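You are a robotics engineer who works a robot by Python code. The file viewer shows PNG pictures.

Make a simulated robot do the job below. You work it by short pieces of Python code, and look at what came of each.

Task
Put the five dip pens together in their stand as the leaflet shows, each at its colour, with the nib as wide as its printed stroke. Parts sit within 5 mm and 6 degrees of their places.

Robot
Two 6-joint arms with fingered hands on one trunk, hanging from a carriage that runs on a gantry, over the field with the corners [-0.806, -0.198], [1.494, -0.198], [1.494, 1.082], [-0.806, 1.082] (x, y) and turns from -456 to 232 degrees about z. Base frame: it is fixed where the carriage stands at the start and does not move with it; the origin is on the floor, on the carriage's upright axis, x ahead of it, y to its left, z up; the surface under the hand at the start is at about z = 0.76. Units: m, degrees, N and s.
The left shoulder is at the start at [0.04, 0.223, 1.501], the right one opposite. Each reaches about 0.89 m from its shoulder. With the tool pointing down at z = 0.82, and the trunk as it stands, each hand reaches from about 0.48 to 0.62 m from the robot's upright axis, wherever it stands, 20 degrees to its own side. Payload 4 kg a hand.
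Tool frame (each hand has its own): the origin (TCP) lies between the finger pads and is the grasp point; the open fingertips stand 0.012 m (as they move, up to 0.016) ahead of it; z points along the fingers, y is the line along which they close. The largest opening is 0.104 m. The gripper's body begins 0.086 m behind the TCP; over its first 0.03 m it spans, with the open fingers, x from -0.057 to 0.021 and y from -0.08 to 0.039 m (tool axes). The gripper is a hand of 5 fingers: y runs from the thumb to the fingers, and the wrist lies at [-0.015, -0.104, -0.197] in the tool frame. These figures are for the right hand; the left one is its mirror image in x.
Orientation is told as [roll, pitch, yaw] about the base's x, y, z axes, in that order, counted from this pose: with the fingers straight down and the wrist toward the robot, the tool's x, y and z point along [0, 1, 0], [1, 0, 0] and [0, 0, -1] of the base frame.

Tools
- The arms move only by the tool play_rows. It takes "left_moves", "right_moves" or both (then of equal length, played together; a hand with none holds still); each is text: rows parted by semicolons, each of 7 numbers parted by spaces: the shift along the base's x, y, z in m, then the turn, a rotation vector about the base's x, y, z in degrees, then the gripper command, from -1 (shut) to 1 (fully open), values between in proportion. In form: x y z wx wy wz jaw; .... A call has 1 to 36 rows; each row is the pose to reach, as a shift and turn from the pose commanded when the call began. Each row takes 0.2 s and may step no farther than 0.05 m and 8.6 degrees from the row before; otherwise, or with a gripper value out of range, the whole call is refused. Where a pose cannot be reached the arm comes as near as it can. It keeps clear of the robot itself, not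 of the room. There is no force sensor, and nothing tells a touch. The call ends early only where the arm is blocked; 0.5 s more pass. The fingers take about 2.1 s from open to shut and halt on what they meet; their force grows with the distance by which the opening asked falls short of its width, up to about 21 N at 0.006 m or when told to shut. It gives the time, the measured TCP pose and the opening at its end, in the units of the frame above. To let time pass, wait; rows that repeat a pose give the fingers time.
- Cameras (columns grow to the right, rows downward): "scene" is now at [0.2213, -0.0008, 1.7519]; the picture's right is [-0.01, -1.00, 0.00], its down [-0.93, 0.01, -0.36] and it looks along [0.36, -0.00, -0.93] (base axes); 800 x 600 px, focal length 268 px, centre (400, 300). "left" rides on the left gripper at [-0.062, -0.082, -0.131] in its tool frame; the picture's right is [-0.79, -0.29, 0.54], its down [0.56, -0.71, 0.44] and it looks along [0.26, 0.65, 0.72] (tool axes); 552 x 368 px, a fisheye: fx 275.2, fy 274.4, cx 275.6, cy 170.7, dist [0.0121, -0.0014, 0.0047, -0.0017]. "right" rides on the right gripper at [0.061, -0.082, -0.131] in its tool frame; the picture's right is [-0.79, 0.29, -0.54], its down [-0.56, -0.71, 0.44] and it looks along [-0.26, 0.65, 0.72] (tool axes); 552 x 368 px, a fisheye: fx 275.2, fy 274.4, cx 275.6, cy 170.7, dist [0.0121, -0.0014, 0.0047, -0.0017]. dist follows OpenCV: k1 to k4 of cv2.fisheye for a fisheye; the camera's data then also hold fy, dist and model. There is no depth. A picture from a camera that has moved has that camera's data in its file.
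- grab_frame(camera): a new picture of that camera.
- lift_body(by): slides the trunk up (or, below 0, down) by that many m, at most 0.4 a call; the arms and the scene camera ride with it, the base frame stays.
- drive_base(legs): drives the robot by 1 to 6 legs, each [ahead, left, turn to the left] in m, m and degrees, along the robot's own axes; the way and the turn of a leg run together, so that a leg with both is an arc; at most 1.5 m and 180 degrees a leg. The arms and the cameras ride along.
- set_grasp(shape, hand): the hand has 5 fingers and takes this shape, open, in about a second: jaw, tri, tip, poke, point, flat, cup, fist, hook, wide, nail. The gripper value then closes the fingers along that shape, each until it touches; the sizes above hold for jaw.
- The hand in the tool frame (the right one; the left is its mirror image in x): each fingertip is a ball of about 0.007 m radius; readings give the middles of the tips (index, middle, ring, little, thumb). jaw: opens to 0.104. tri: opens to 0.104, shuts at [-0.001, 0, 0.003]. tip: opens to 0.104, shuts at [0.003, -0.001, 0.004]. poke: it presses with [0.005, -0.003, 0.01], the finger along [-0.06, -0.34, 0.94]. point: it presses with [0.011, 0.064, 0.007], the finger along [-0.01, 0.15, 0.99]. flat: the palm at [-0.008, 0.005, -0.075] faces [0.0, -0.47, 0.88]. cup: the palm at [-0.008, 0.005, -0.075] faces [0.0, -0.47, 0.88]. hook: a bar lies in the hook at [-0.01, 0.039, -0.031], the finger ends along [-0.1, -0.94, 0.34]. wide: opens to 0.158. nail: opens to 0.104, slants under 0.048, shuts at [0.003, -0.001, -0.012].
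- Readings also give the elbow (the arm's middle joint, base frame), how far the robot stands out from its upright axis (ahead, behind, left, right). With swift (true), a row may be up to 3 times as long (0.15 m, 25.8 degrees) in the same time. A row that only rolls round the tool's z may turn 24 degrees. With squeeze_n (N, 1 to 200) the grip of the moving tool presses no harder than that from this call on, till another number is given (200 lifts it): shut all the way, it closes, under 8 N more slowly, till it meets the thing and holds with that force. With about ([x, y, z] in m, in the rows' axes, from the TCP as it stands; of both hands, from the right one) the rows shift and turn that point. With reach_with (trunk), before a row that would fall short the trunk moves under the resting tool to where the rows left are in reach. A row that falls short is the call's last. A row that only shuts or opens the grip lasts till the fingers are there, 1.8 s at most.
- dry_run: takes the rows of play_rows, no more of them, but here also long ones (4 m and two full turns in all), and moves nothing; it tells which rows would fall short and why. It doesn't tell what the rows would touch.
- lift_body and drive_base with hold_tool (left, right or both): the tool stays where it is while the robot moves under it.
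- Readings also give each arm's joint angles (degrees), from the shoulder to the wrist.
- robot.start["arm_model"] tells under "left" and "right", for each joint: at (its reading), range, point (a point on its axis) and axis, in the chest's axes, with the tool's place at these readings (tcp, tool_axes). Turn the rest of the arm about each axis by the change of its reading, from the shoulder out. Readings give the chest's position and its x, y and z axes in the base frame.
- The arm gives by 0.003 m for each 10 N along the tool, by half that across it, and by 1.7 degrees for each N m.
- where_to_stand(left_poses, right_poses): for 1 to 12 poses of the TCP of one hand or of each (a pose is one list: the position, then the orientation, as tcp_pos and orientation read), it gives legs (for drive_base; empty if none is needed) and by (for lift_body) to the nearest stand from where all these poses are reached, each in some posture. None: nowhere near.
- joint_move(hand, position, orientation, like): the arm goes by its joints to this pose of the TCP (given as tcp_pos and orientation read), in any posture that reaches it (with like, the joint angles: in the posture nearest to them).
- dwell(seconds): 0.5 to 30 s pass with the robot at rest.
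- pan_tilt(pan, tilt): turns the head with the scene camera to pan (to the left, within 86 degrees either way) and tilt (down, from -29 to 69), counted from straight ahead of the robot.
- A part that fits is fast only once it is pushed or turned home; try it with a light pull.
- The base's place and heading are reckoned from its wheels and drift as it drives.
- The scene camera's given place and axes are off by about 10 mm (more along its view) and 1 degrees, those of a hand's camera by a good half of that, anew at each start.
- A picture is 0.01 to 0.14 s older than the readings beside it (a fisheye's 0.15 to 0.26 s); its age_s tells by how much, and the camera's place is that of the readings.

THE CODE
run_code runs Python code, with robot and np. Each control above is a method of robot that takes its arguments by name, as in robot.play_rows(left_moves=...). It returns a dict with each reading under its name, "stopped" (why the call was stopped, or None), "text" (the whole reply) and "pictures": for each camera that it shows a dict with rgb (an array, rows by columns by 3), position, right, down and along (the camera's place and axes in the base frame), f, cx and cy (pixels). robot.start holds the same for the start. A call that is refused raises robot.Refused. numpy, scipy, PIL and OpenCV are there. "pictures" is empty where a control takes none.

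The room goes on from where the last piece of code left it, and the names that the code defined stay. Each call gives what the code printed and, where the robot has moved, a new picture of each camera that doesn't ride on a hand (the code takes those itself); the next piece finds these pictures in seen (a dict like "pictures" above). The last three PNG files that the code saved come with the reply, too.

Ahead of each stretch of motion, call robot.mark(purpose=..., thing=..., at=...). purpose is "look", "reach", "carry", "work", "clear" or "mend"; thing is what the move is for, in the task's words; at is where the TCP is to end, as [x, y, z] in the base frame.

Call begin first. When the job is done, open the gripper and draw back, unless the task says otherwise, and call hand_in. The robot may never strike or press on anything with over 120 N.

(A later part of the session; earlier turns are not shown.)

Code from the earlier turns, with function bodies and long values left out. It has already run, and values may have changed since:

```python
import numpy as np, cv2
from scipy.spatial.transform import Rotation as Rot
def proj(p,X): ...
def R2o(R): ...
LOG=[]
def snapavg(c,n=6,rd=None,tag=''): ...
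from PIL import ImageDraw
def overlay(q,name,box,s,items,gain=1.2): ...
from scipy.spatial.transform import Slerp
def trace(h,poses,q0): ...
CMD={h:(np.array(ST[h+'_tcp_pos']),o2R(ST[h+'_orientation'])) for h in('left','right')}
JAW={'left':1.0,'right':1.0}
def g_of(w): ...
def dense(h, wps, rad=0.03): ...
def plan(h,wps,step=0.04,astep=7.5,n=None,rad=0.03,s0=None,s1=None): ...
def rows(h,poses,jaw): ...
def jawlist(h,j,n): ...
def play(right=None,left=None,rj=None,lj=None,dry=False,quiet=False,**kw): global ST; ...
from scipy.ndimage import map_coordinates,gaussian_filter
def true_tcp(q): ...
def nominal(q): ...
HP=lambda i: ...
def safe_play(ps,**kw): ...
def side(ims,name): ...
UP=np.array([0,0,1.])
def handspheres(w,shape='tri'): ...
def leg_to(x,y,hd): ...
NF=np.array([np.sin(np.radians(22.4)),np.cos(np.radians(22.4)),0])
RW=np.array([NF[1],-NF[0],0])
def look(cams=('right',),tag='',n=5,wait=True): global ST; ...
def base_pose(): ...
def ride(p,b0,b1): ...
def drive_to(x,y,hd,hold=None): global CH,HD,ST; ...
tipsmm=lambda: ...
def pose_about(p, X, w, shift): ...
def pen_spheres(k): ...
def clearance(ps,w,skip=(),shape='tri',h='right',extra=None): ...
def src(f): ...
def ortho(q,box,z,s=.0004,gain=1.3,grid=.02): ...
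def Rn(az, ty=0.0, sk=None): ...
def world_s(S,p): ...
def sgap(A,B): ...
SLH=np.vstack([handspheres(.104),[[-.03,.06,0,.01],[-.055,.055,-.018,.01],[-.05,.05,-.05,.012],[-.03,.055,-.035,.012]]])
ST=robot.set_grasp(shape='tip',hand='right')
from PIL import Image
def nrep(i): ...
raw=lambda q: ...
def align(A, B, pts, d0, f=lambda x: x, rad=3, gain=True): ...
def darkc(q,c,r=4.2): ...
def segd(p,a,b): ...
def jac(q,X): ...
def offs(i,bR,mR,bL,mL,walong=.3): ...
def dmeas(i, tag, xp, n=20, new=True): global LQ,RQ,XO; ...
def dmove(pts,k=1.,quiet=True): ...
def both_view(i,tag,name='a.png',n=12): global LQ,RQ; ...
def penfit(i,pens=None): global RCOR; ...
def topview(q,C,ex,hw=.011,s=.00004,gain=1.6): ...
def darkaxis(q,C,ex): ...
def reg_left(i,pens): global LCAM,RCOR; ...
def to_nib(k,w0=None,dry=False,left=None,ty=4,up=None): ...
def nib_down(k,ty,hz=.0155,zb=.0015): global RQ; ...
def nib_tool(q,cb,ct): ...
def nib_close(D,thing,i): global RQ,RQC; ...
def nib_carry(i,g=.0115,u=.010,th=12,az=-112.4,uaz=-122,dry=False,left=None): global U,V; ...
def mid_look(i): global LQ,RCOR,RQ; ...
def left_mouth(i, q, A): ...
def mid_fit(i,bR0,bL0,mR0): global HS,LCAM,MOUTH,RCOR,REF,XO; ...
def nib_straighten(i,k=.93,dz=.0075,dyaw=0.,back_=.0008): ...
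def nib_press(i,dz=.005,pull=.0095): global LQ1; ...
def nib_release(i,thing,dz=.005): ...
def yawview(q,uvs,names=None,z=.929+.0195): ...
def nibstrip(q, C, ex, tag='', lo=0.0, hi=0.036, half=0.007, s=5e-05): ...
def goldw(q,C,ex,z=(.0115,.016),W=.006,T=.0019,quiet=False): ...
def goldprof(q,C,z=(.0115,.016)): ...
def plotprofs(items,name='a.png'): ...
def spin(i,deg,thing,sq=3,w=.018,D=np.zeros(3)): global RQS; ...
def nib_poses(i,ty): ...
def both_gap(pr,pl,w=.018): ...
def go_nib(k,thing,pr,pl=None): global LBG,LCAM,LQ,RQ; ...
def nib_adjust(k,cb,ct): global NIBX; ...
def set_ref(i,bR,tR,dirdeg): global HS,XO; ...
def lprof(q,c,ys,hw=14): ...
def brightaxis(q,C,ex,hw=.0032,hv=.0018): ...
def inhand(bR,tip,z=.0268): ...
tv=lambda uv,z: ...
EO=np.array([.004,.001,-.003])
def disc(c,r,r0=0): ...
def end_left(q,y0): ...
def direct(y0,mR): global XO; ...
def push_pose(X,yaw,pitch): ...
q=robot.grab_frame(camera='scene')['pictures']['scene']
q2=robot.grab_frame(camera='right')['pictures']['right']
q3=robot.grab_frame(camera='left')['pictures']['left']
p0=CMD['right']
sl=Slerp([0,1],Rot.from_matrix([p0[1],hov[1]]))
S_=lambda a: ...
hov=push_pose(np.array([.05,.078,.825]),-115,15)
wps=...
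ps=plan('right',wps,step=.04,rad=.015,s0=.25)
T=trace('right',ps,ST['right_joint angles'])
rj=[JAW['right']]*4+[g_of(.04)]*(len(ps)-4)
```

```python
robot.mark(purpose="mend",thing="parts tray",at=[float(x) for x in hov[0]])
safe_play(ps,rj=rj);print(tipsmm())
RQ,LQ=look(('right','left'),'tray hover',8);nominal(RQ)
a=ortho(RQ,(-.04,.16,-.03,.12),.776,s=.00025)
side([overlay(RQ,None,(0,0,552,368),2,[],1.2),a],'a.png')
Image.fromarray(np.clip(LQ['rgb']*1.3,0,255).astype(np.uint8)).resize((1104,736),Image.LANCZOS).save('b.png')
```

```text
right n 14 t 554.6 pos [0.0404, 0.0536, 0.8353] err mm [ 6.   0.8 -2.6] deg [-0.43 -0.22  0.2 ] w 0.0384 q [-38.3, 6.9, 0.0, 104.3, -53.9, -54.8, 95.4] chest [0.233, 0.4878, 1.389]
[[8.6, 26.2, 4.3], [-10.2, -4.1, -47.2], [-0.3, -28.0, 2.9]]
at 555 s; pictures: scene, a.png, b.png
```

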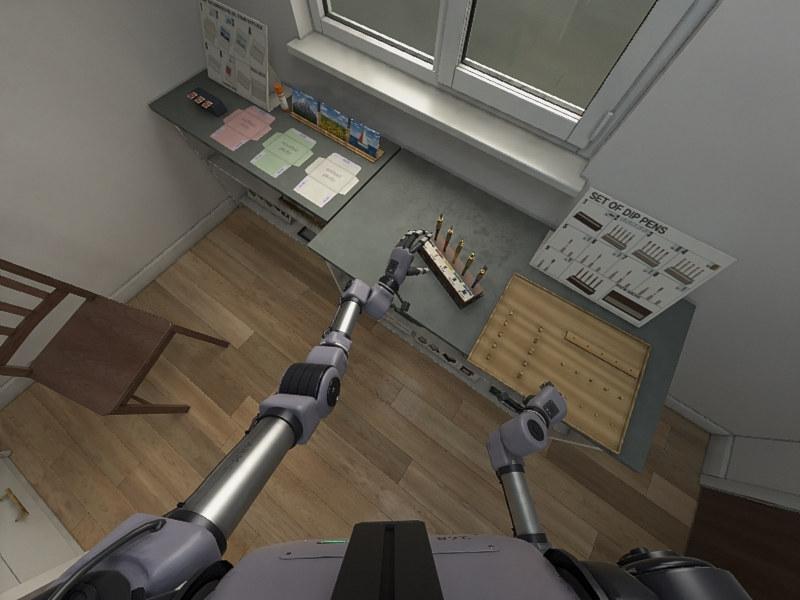

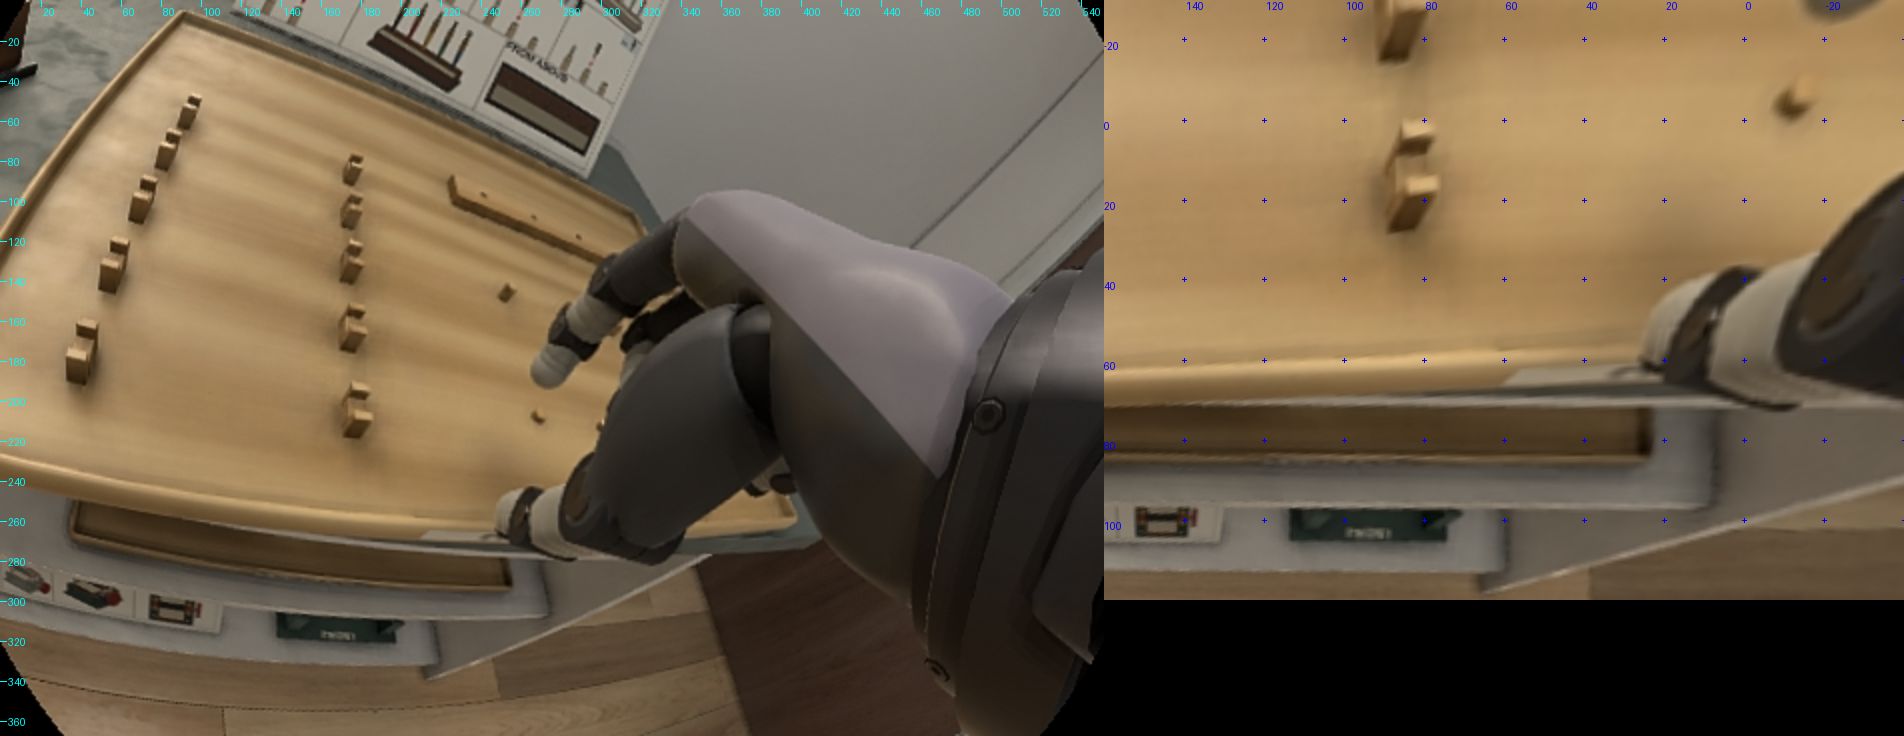

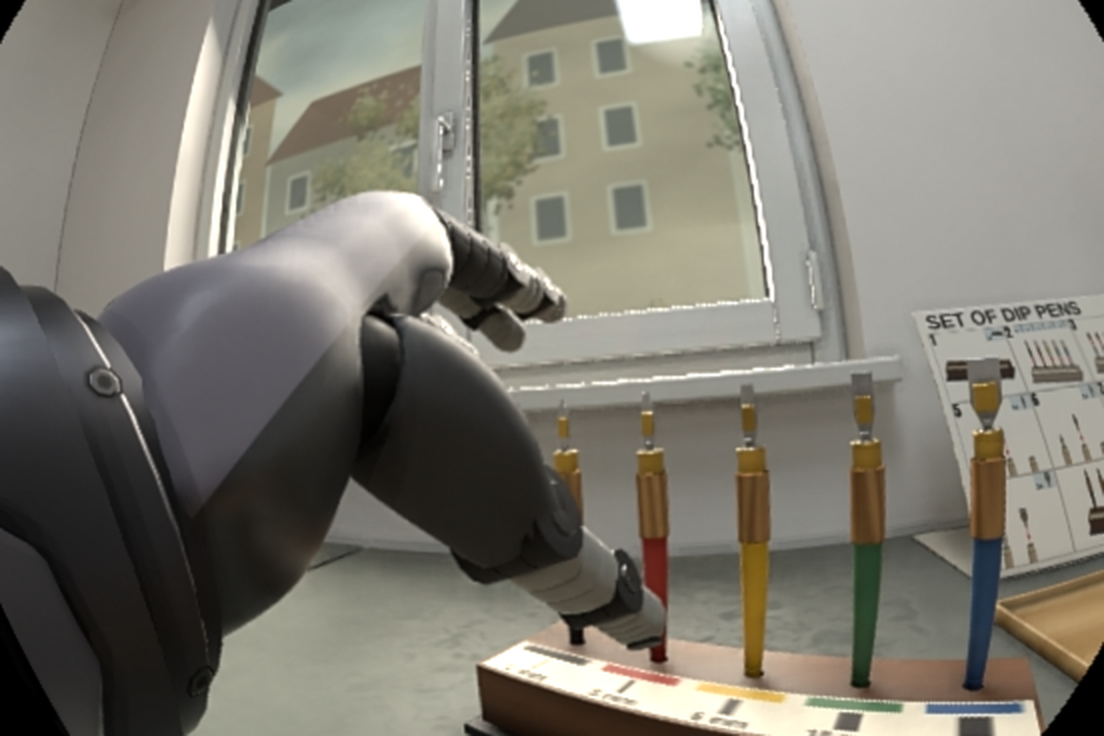

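```python
RQ,=look(('right',),'tray hover',16);nominal(RQ)
side([overlay(RQ,None,(170,230,300,300),8,[],1.3),overlay(RQ,None,(70,0,330,130),4,[],1.3)],'a.png')
a=ortho(RQ,(-.30,.32,-.42,.12),.776,s=.0005,grid=.04);a.save('b.png');print(RQ['position'])
```

```text
[0.15   0.141  0.9464]
at 555 s; pictures: b.png
```

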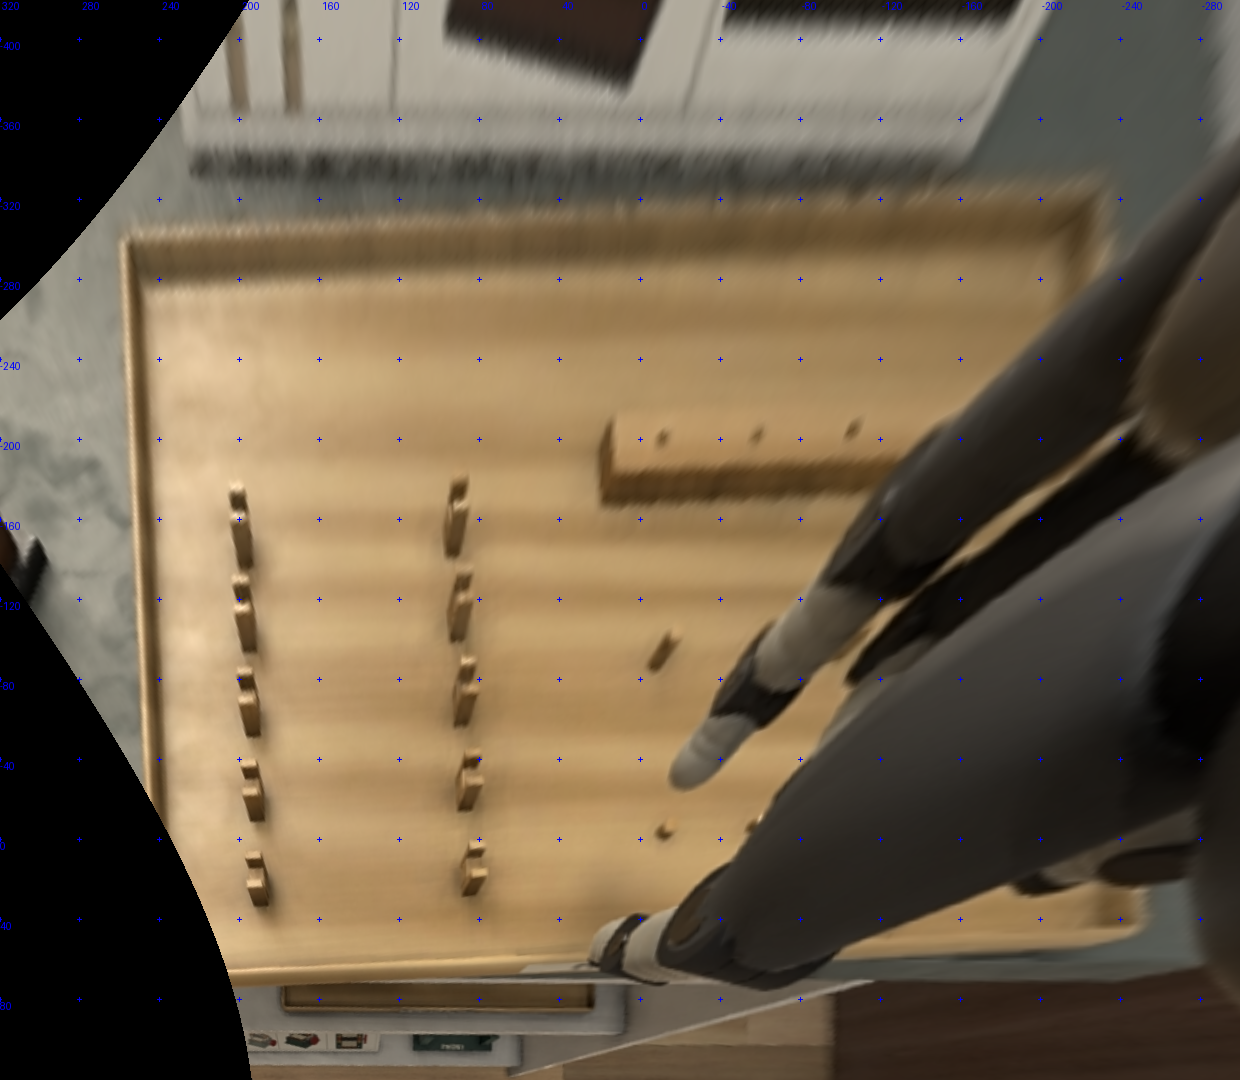

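View /tmp/a.png

```text
The path /tmp/a.png does not exist. Please provide a valid path.
```

```python
side([overlay(RQ,None,(170,230,300,300),8,[],1.3),overlay(RQ,None,(70,0,330,130),4,[],1.3)],'c.png')
a=ortho(RQ,(-.30,.32,-.42,.12),.7615,s=.0005,grid=.04);a.crop((0,0,1240,400)).save('d.png')
```

```text
at 555 s; pictures: d.png
```

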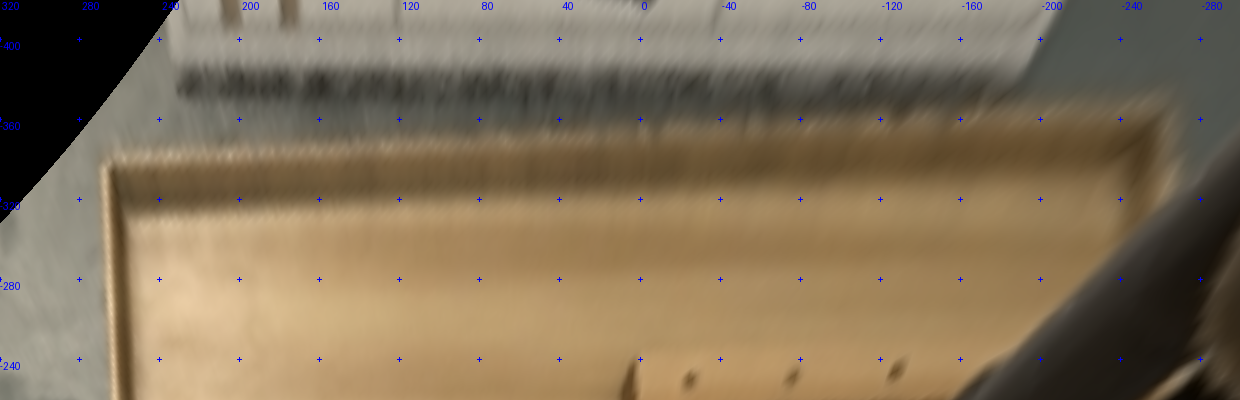

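```python
overlay(RQ,None,(170,230,300,300),10,[],1.3).save('c.png')
```

```text
at 555 s; pictures: c.png
```

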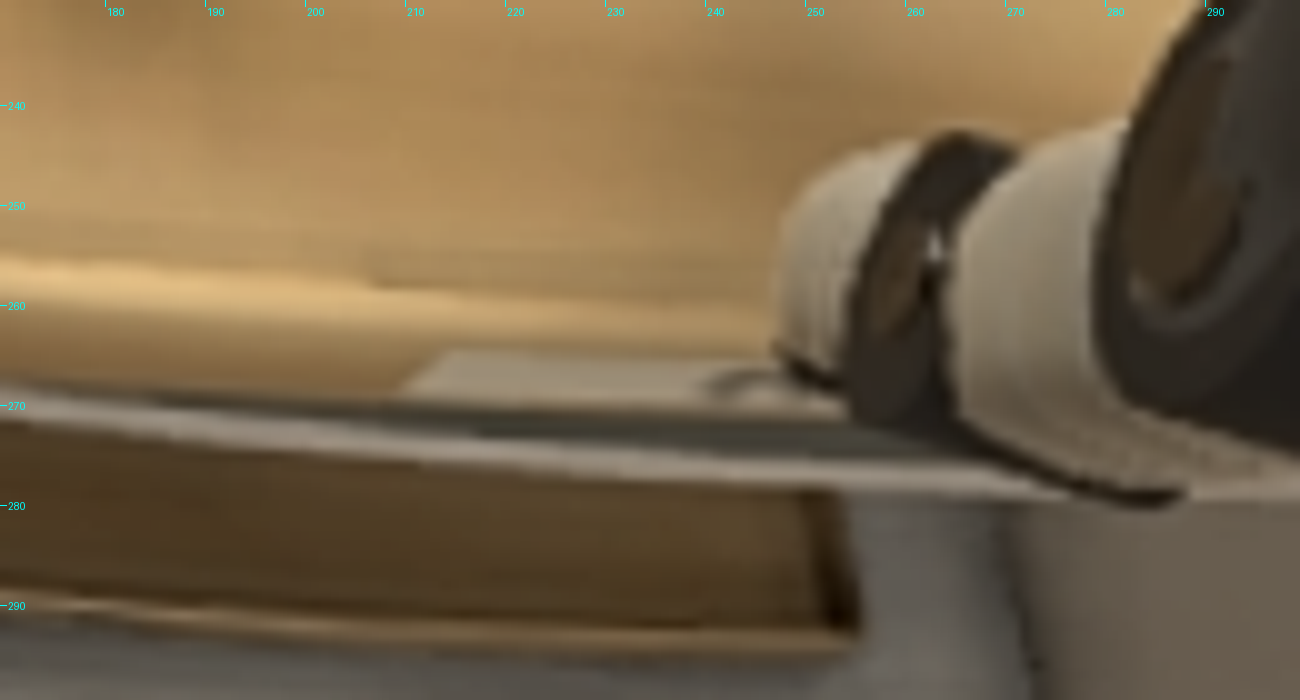

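```python
E=np.array(ST['right_tcp_pos'])-CMD['right'][0];print(E)
A=push_pose(np.array([.047,.077,.7735]),-115,15);B=push_pose(np.array([.048,.068,.7732]),-115,15);C_=push_pose(np.array([.056,.0355,.7732]),-115,15)
ps=plan('right',[(A[0]-E,A[1])],step=.018,s0=.5,s1=.3)
ps+=[(B[0]-E,B[1])]+[(B[0]+(C_[0]-B[0])*a-E,B[1]) for a in np.arange(1,6)/5]
for p in ps: print(p[0].round(4))
robot.mark(purpose="mend",thing="parts tray",at=[float(x) for x in C_[0]])
safe_play(ps);print(tipsmm())
RQ,=look(('right',),'tray pushed',10);nominal(RQ)
a=ortho(RQ,(-.30,.32,-.42,.12),.776,s=.0005,grid=.04);a.save('b.png');overlay(RQ,None,(0,0,552,368),2,[],1.2).save('a.png')
```

```text
[ 0.0061  0.0007 -0.0026]
[0.0336 0.0527 0.8296]
[0.0322 0.0525 0.8156]
[0.0307 0.0523 0.8008]
[0.0297 0.0521 0.7909]
[0.0293 0.0521 0.786 ]
[0.0303 0.0431 0.7857]
[0.0319 0.0366 0.7857]
[0.0335 0.0301 0.7857]
[0.0351 0.0236 0.7857]
[0.0367 0.0171 0.7857]
[0.0383 0.0106 0.7857]
right n 11 t 557.8 pos [0.0434, 0.0138, 0.783] err mm [ 5.1  3.2 -2.7] deg [-0.41  0.3   0.17] w 0.0409 q [-29.2, 9.1, 0.0, 89.0, -55.1, -50.6, 100.9] chest [0.2331, 0.4881, 1.389]
[[8.6, 26.2, 4.3], [-10.2, -4.1, -47.2], [-0.3, -28.0, 2.9]]
at 558 s; pictures: scene, b.png, a.png
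```

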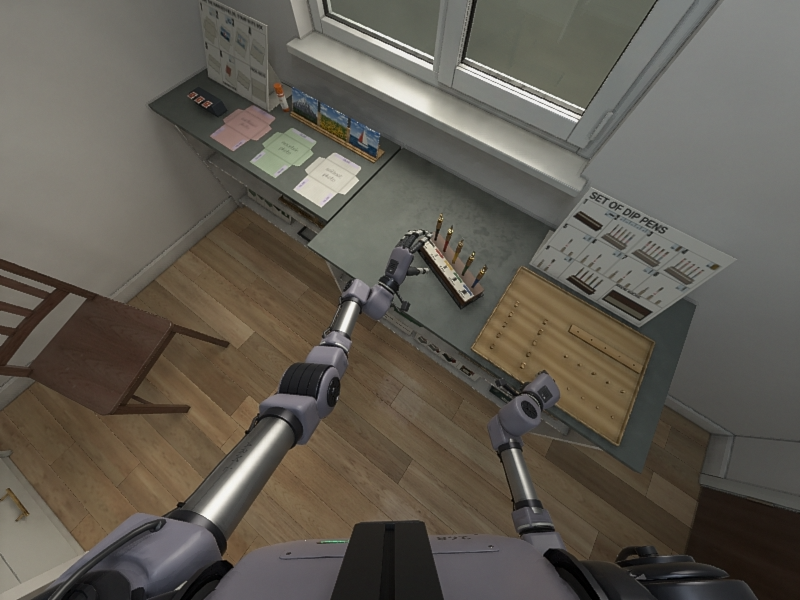

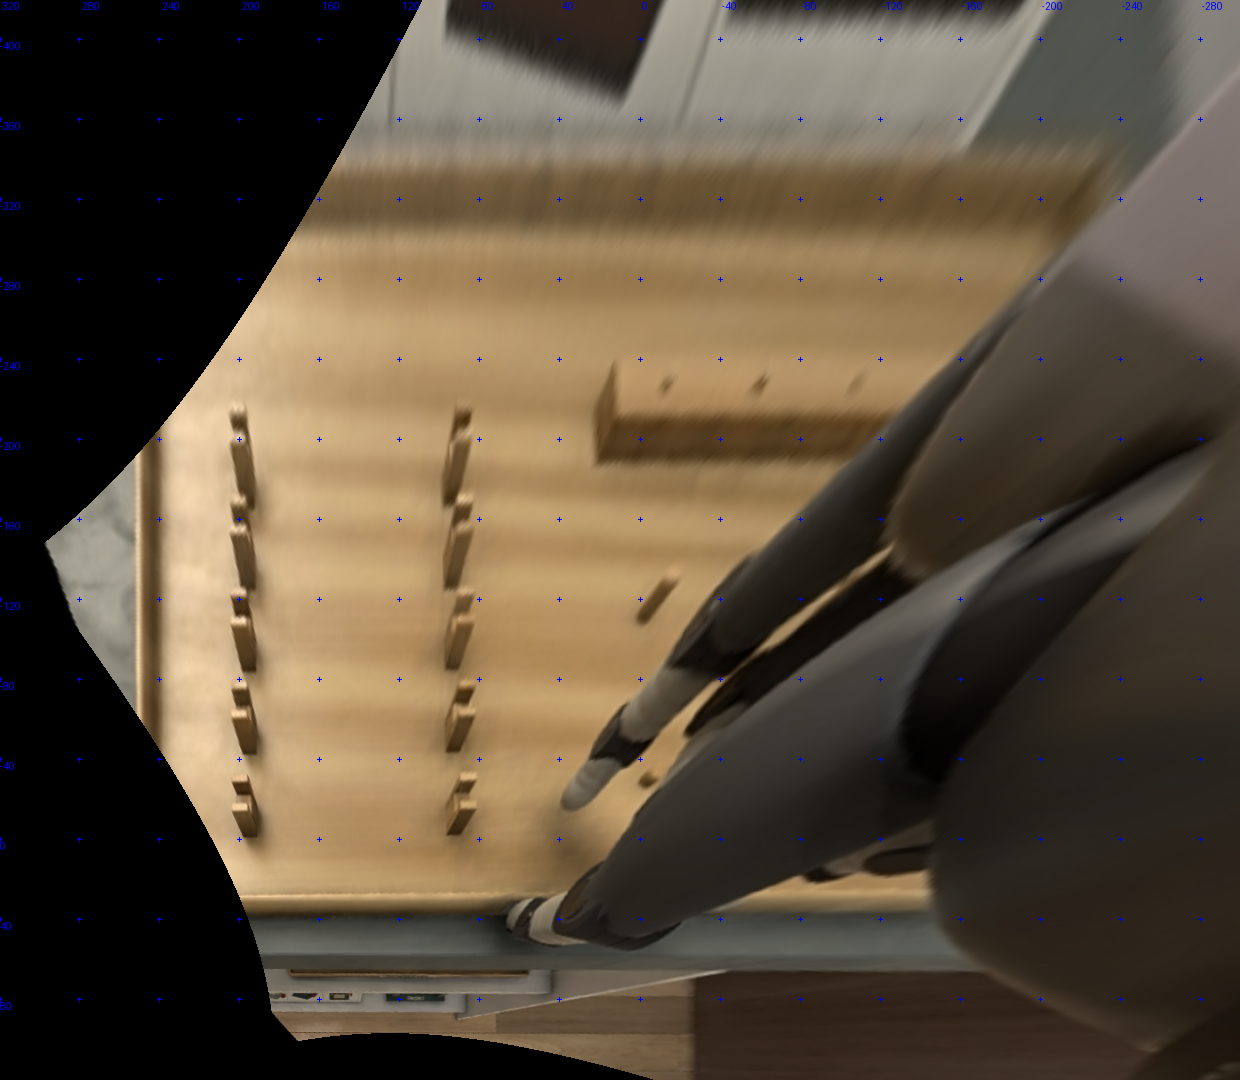

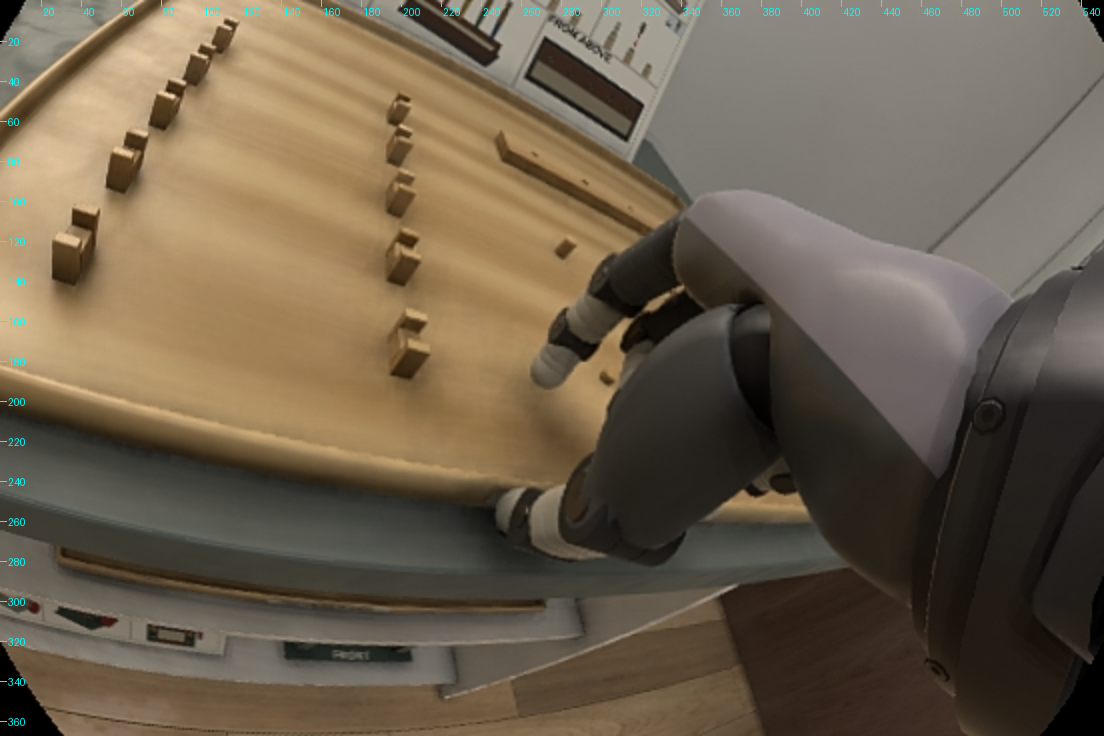

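```python
b0=base_pose();print(b0,E)
tgt=np.array([.5600,-.2305,.987])
for bx,by in[(.4045,.4353),(.42,.42),(.435,.40)]:
  for ty in(0,-2):
    Rh=Rn(-107.4,ty);b1=(np.array([bx,by,0]),-53.4);ph=ride((tgt,Rh),b1,b0);pl=ride((tgt-[0,0,.04],Rh),b1,b0)
    T=trace('right',[ph,pl],[32.4,-11.9,0,57.7,-52.1,-92.5,88.7]);print(bx,by,ty,R2o(Rh),ph[0].round(3),T.round(1).tolist(),ride(CMD['left'],b0,b1)[0].round(3))
```

```text
(array([0.2298, 0.4874, 0.    ]), -53.4) [ 0.0061  0.0007 -0.0026]
0.4045 0.4353 0 [   0.     0.  -132.9] [ 0.385 -0.178  0.987] [[40.2, -10.3, 54.3, -44.8, -91.3, 83.5, 0.0, 12.0, 8.4, -1.0], [39.7, -9.8, 47.9, -44.5, -86.0, 88.1, 0.0, 12.5, 7.5, -1.0]] [ 0.7   -0.144  0.946]
0.4045 0.4353 -2 [   1.8053    0.8609 -132.8864] [ 0.385 -0.178  0.987] [[39.1, -10.2, 56.7, -43.8, -90.7, 83.5, 0.0, 11.7, 8.8, -1.0], [38.4, -9.7, 50.6, -43.6, -85.5, 87.9, 0.0, 12.1, 7.9, -1.0]] [ 0.7   -0.144  0.946]
0.42 0.42 0 [   0.     0.  -132.9] [ 0.37  -0.163  0.987] [[35.9, -10.6, 61.8, -45.6, -93.2, 80.8, 0.0, 9.4, 9.4, -1.0], [35.0, -10.1, 56.1, -45.1, -88.2, 85.2, 0.0, 9.7, 8.7, -1.0]] [ 0.715 -0.16   0.946]
0.42 0.42 -2 [   1.8053    0.8609 -132.8864] [ 0.37  -0.163  0.987] [[34.9, -10.5, 64.0, -44.5, -92.6, 80.9, 0.0, 9.2, 9.8, -1.0], [33.8, -9.9, 58.5, -44.1, -87.6, 85.2, 0.0, 9.4, 9.1, -1.0]] [ 0.715 -0.16   0.946]
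0.435 0.4 0 [   0.     0.  -132.9] [ 0.355 -0.143  0.987] [[31.4, -11.4, 69.4, -46.8, -95.1, 78.2, 0.0, 6.0, 10.4, -1.0], [30.1, -10.8, 64.2, -46.2, -90.2, 82.6, 0.0, 6.2, 9.8, -1.0]] [ 0.73  -0.18   0.946]
0.435 0.4 -2 [   1.8053    0.8609 -132.8864] [ 0.355 -0.143  0.987] [[30.5, -11.3, 71.4, -45.7, -94.4, 78.4, 0.0, 5.8, 10.6, -1.0], [29.0, -10.7, 66.3, -45.1, -89.5, 82.7, 0.0, 6.0, 10.0, -1.0]] [ 0.73  -0.18   0.946]
at 558 s; pictures: none, as the robot has not moved
```

```python
Rh=Rn(-107.4,0);b1=(np.array([.42,.42,0]),-53.4);ph=ride((tgt+[0,0,.002],Rh),b1,b0)
p0=CMD['right'];sl=Slerp([0,1],Rot.from_matrix([p0[1],Rh]));S_=lambda a:sl(a).as_matrix()
EO=np.array([.004,.001,-.003])
wps=[(p0[0]+[0,.005,.010],p0[1]),(p0[0]+[.01,-.005,.05],p0[1]),(np.array([.16,-.085,.91]),S_(.3)),(np.array([.285,-.145,.99]),S_(.85)),(ph[0]-EO,Rh)]
ps=plan('right',wps,step=.042,rad=.02,s0=.25)
T=trace('right',ps,ST['right_joint angles'])
for p,t,c in zip(ps,T,clearance(ps,.018,shape='tip')): print(p[0].round(4),t.round(1),c)
both_gap(ps,[CMD['left']]*len(ps))
rj=[JAW['right']]*3+[g_of(.018)]*(len(ps)-3)
play(ps,rj=rj,dry=True)
dr=[ride(ph,b0,(b0[0]+(b1[0]-b0[0])*a,b0[1])) for a in np.linspace(0,1,30)];print(clearance(dr,.018,shape='tip'))
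PS_=np.vstack([pen_spheres(k) for k in range(5)]);print([round(sgap(world_s(SLH,ride(CMD['left'],b0,(b0[0]+(b1[0]-b0[0])*a,b0[1]))),PS_)) for a in np.linspace(0,1,8)])
```

```text
[0.039 0.013 0.795] [-30.3   9.5  92.4 -52.6 -52.1  98.3   0.   30.8   7.   -1. ] 291.0
[0.0438 0.0101 0.8177] [-30.9   9.5  97.6 -50.  -55.   93.9   0.   30.8   7.3  -1. ] 286.0
[ 0.0618 -0.0054  0.8447] [-28.    8.6 102.2 -46.4 -60.   87.    0.   29.4   8.   -1. ] 260.0
[ 0.0889 -0.0274  0.8627] [-22.1   6.6 103.2 -44.1 -65.   81.    0.   26.4   8.6  -1. ] 224.0
[ 0.116  -0.0493  0.8807] [-15.8   4.7 103.  -42.8 -69.8  76.2   0.   23.5   9.   -1. ] 189.0
[ 0.1431 -0.0713  0.8987] [ -9.2   2.9 101.6 -42.3 -74.3  72.5   0.   20.9   9.5  -1. ] 159.0
[ 0.1716 -0.0905  0.9174] [ -2.4   0.9  99.3 -42.4 -78.9  69.9   0.   17.9   9.9  -1. ] 135.0
[ 0.2022 -0.1053  0.937 ] [  4.5  -1.4  96.5 -43.  -83.9  68.5   0.   14.3  10.3  -1. ] 123.0
[ 0.2328 -0.12    0.9566] [ 11.5  -3.4  92.4 -43.6 -88.4  68.2   0.   11.4  10.8  -1. ] 101.0
[ 0.2635 -0.1347  0.9762] [ 18.5  -5.   87.3 -44.  -92.4  69.1   0.    9.2  11.3  -1. ] 73.0
[ 0.2971 -0.1478  0.9901] [ 25.1  -6.8  80.4 -44.4 -94.8  71.4   0.    9.9  11.4  -1. ] 42.0
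[ 0.3314 -0.156   0.9911] [ 30.3  -8.7  72.3 -45.3 -94.5  75.3   0.    9.5  10.7  -1. ] 16.0
[ 0.3543 -0.1614  0.9917] [ 33.9  -9.8  66.3 -45.4 -94.2  78.2   0.    9.6  10.   -1. ] 13.0
[ 0.3658 -0.1641  0.992 ] [ 35.8 -10.3  63.1 -45.4 -93.9  79.8   0.    9.8   9.6  -1. ] 18.0
arm gap 113 left to pens 84 left margin 6.3 sv 1.2
every row is in reach
right fingertips at the last pose, as now bent (base frame): [[0.358, -0.188, 0.985], [0.365, -0.154, 1.036], [0.356, -0.141, 1.044], [0.346, -0.127, 1.051], [0.389, -0.143, 0.986]]
[18. 21. 16. 13. 11. 10. 12. 15. 19. 22. 17. 14. 12. 11. 13. 15. 19. 22. 18. 15. 13. 12. 14. 16. 20. 23. 19. 16. 14. 14.]
[84, 87, 87, 90, 101, 117, 128, 142]
at 558 s; pictures: scene
```

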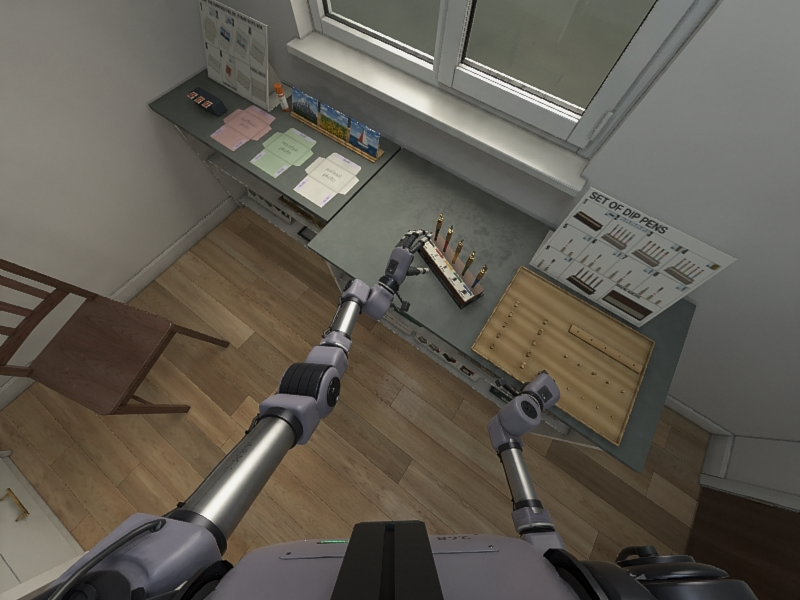

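```python
wps[-1]=(wps[-1][0]+[0,0,.004],Rh);wps[-2]=(wps[-2][0]+[0,0,.004],wps[-2][1])
ps=plan('right',wps,step=.042,rad=.02,s0=.25);rj=[JAW['right']]*3+[g_of(.018)]*(len(ps)-3)
robot.mark(purpose="reach",thing="1 mm nib",at=[float(x) for x in tgt])
safe_play(ps,rj=rj)
RQ,LQ=look(('right','left'),'above row',12);nominal(RQ);nominal(LQ)
side([overlay(RQ,None,(0,100,330,368),3,[],1.3),overlay(LQ,None,(250,100,552,368),3,[],1.3)],'a.png')
```

```text
right n 14 t 561.5 pos [0.3679, -0.162, 0.9938] err mm [ 2.1  2.1 -2.2] deg [-0.51  0.33  0.3 ] w 0.0186 q [35.5, -10.6, 0.0, 63.6, -46.2, -93.8, 79.7] chest [0.233, 0.4879, 1.389]
at 562 s; pictures: scene, a.png
```

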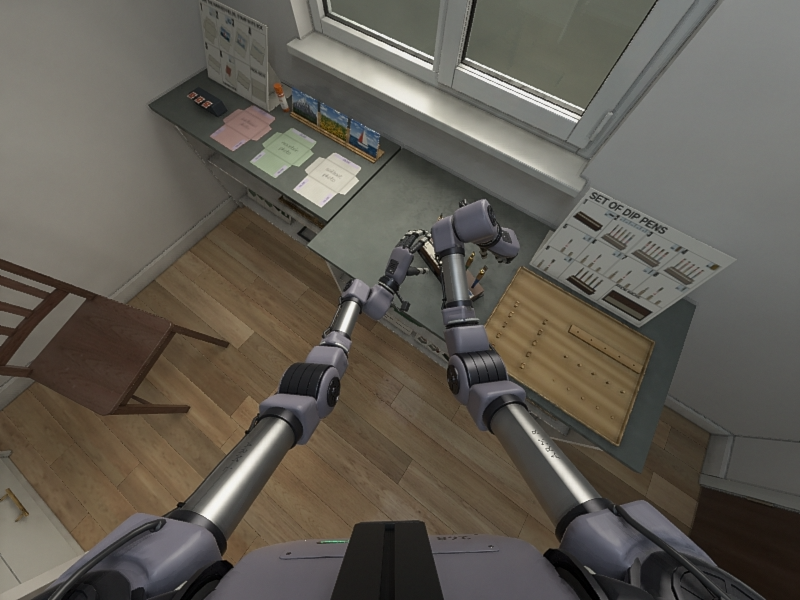

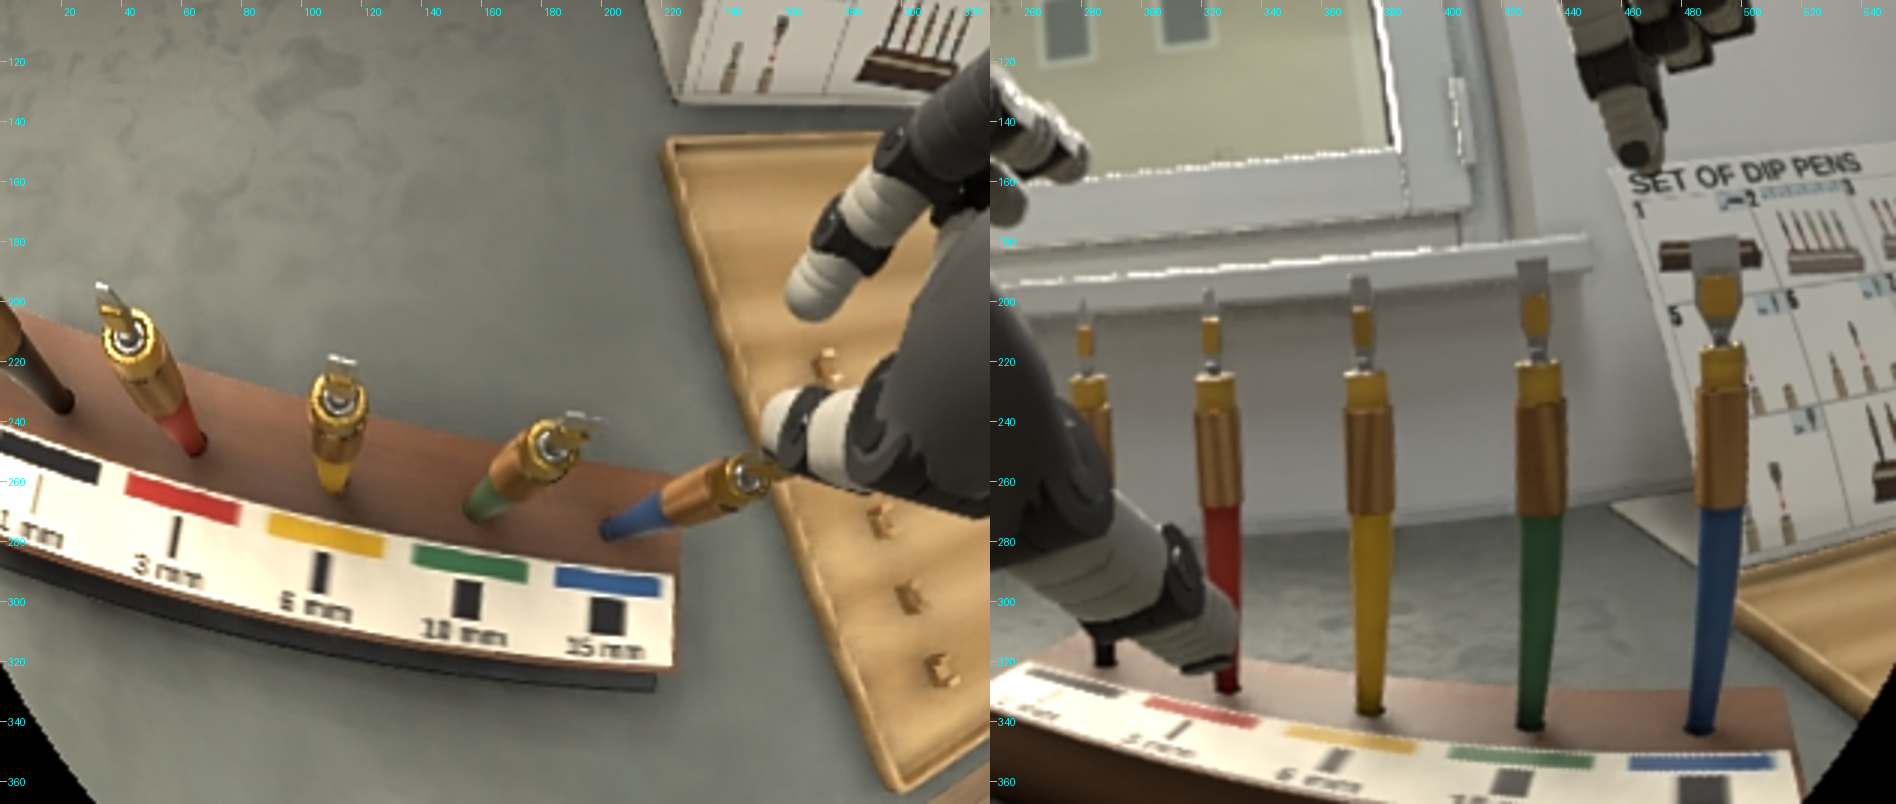

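```python
ims=[]
for q in LOG[400:]:
    if q.get('cam')!='right' or 'rd' not in q or 'right_tcp_pos' not in q['rd']: continue
    qq=dict(q);nominal(qq);C=HP(0)*[1,1,0]+[0,0,.9485];v=qq['position']-C
    if np.linalg.norm(v[:2])<.06: print(q['id'],q['tag'],(v*1000).round(0),proj(qq,C).round(1),q['rd']['right_orientation'])
```

```text
408 nib mid 2 [ -2.  44. 165.] [[ 92.  180.5]] [-4.0, 8.6, -137.5]
410 nib low 2 [ -7.  36. 159.] [[ 84.8 194.1]] [-4.0, 8.5, -137.5]
412 nib hook 2 [ -9.  36. 153.] [[ 81.4 193.2]] [-3.8, 8.6, -137.4]
414 nib mid 2 [ 21.  34. 142.] [[ 81.2 169.3]] [-14.5, 3.2, -138.6]
416 nib mid 2 [ 16.  45. 152.] [[ 86.9 186.1]] [-7.0, 1.4, -139.7]
418 nib low 2 [ 15.  42. 144.] [[ 87.8 189. ]] [-7.0, 1.3, -139.7]
420 nib low 2 [ 12.  40. 144.] [[ 82.3 193.7]] [-7.0, 1.4, -139.7]
422 nib hook 2 [ 12.  38. 140.] [[ 84.2 194. ]] [-7.0, 1.4, -139.7]
431 yellow done [  5.  58. 174.] [[ 68.6 222.9]] [-1.8, -4.7, -139.6]
at 562 s; pictures: none, as the robot has not moved
```

```python
def tile(ims,name,nc=3):
    w,h=ims[0].size;o=Image.new('RGB',(w*nc,h*((len(ims)+nc-1)//nc)))
    for k,a in enumerate(ims): o.paste(a,(w*(k%nc),h*(k//nc)))
    o.save(name)
ims=[]
for i in(408,410,412,414,418,422):
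    qq=dict(LOG[i]);nominal(qq);C=HP(0)*[1,1,0]+[0,0,.9485];uv=proj(qq,C)[0]
    ims.append(topview(qq,C,RW,hw=.011,s=.000036)[0])
tile(ims,'a.png')
tile(yawview(RQ,[(38,203),(113,225),(189,243)]),'b.png')
```

```text
at 562 s; pictures: a.png, b.png
```

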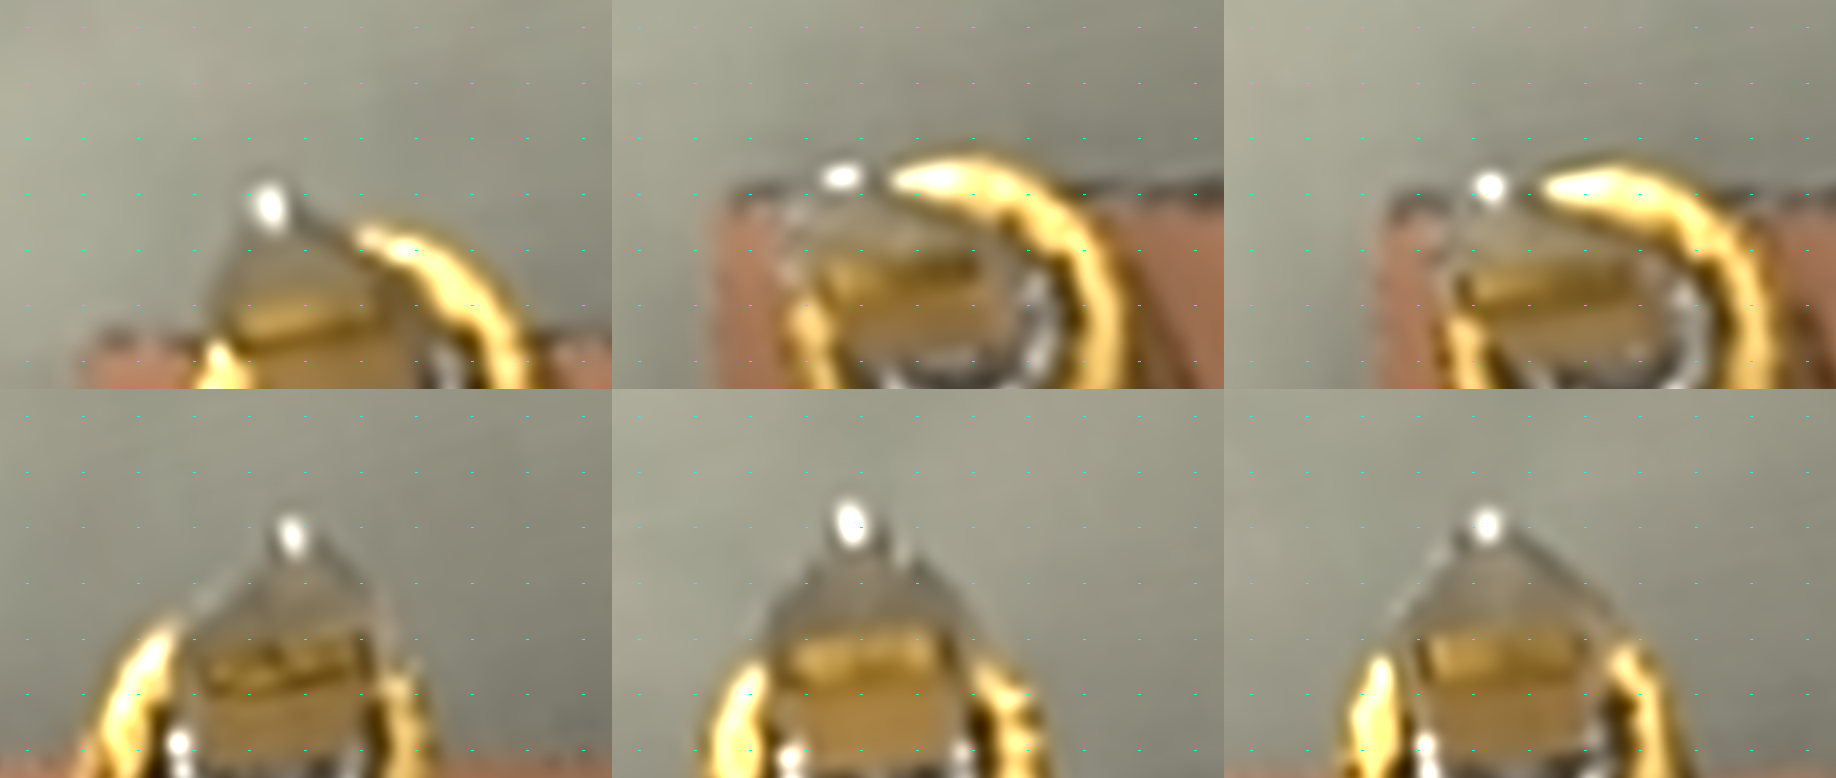

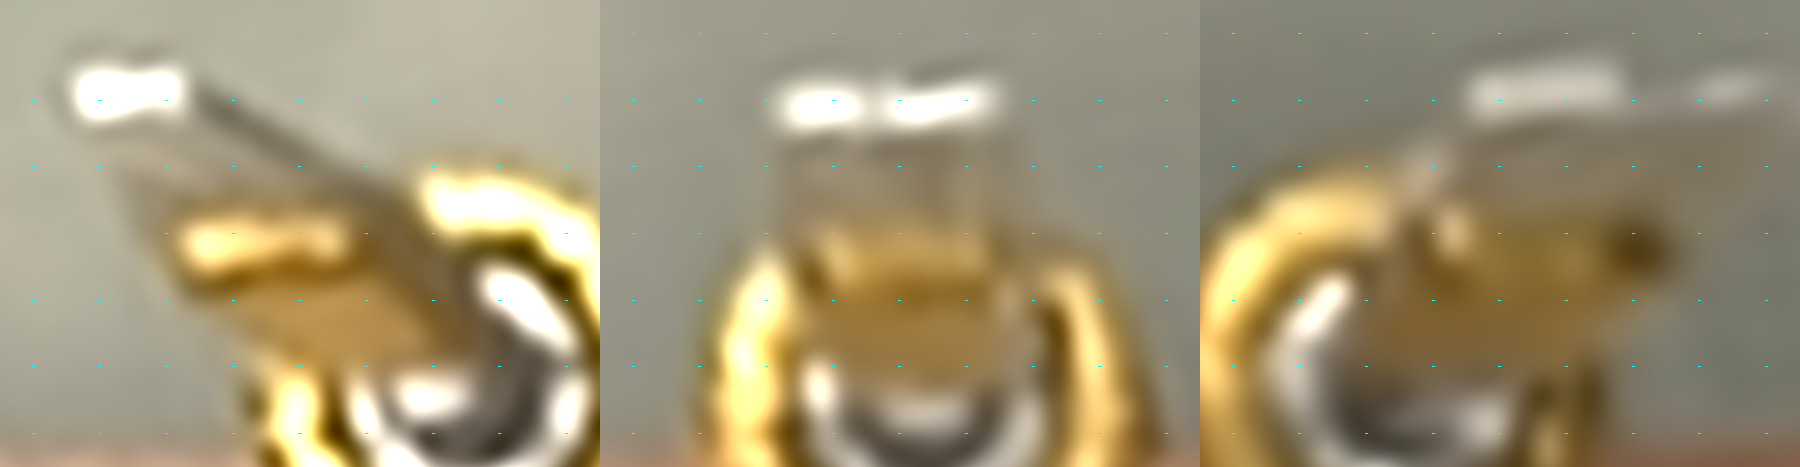

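```python
def rowview(q,C,ex,hw=.14,hv=.05,s=.00016,gain=1.4):
    ey=np.cross(UP,ex);us=np.arange(-hw,hw,s);vs=np.arange(-hv,hv,s);Uu,Vv=np.meshgrid(us,vs);uv=proj(q,C-Uu.reshape(-1,1)*ex+Vv.reshape(-1,1)*ey)
    im=np.stack([map_coordinates(raw(q)[...,c].astype(float),[uv[:,1],uv[:,0]],order=1,cval=0) for c in range(3)],-1).reshape(*Uu.shape,3);a=Image.fromarray(np.clip(im*gain,0,255).astype(np.uint8));D_=ImageDraw.Draw(a)
    for v in np.arange(-hv,hv,.01):
        for u in np.arange(-hw,hw,.01): x,y=(u+hw)/s,(v+hv)/s;D_.line([x-2,y,x+2,y],fill='cyan')
    return a,im,us,vs
print(RW)
a,im,us,vs=rowview(RQ,HP(2)+.015*NF,RW);a.save('a.png')
# top edge of the white card
I=im.min(2);pts=[]
for c in range(200,len(us)-150,10):
    col=I[:,c];j=np.argmax(col>0.5*(np.percentile(col,95)+np.median(col[:250])))
    pts.append((us[c],vs[j]))
pts=np.array(pts);from scipy.stats import theilslopes
print(np.degrees(np.arctan(-theilslopes(pts[:,1],pts[:,0])[0])))
```

```text
[ 0.9245 -0.3811  0.    ]
-0.0
at 562 s; pictures: a.png
```

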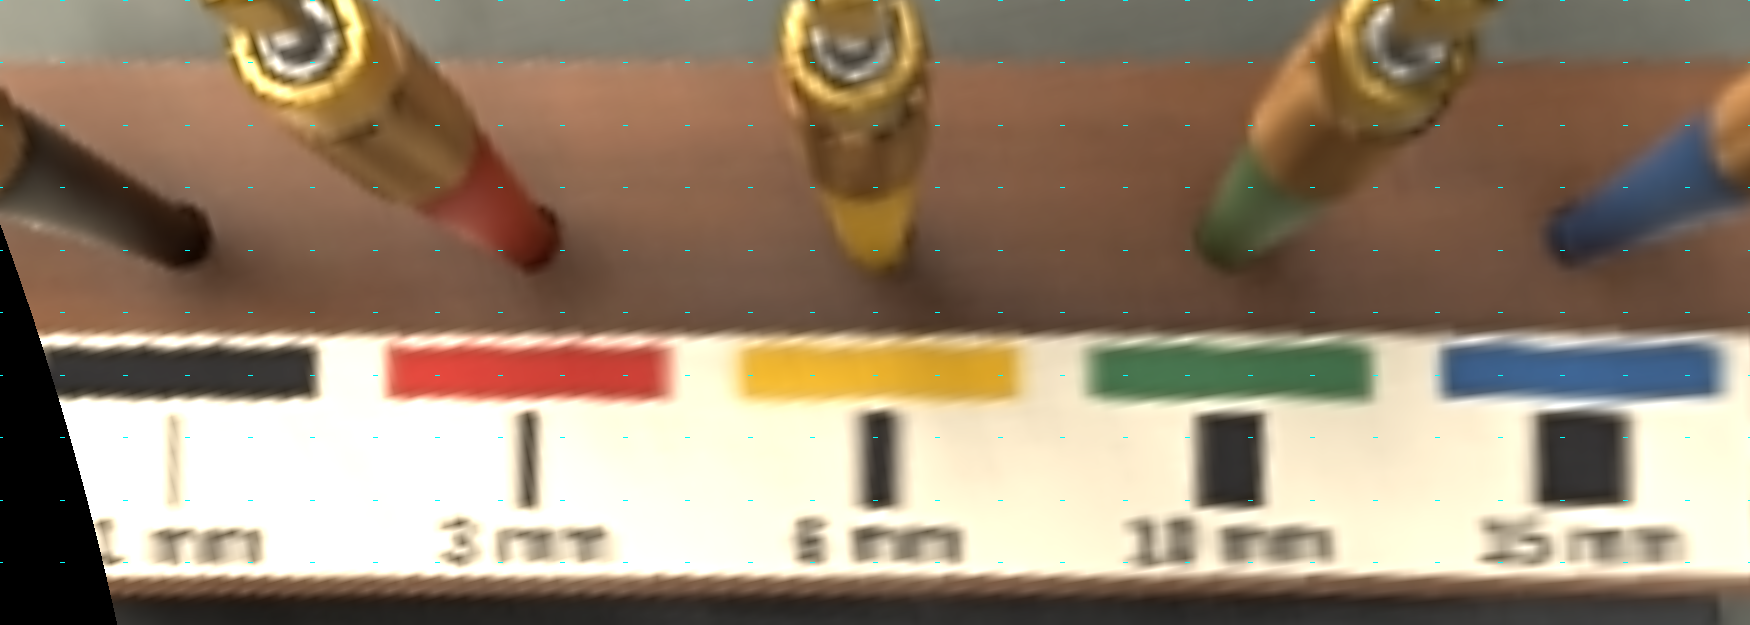

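```python
robot.mark(purpose="reach",thing="1 mm nib",at=[.56,-.2305,.993])
drive_to(.42,.42,-53.4)
RQ,LQ=look(('right','left'),'above black',12);nominal(RQ);nominal(LQ);print(ST['right_tcp_pos'],ST['right_orientation'])
mk=lambda q:[(proj(q,HP(i)+np.outer([0,.122],UP)),'cyan') for i in range(2)]
side([overlay(RQ,None,(150,160,350,360),4,mk(RQ),1.3),overlay(LQ,None,(352,100,552,368),4,mk(LQ),1.3)],'a.png')
```

```text
None [0.4277, 0.4226, -53.1] [0.4293, 0.4207, 1.3889] []
left [-1.9 -1.9 -0.9] [ 0.28 -0.15  0.1 ]
right [-4.1 -0.9 -1.7] [-0.5   0.19  0.1 ]
[0.5634, -0.2291, 0.9942] [0.1, -0.5, -132.5]
at 564 s; pictures: scene, a.png
```

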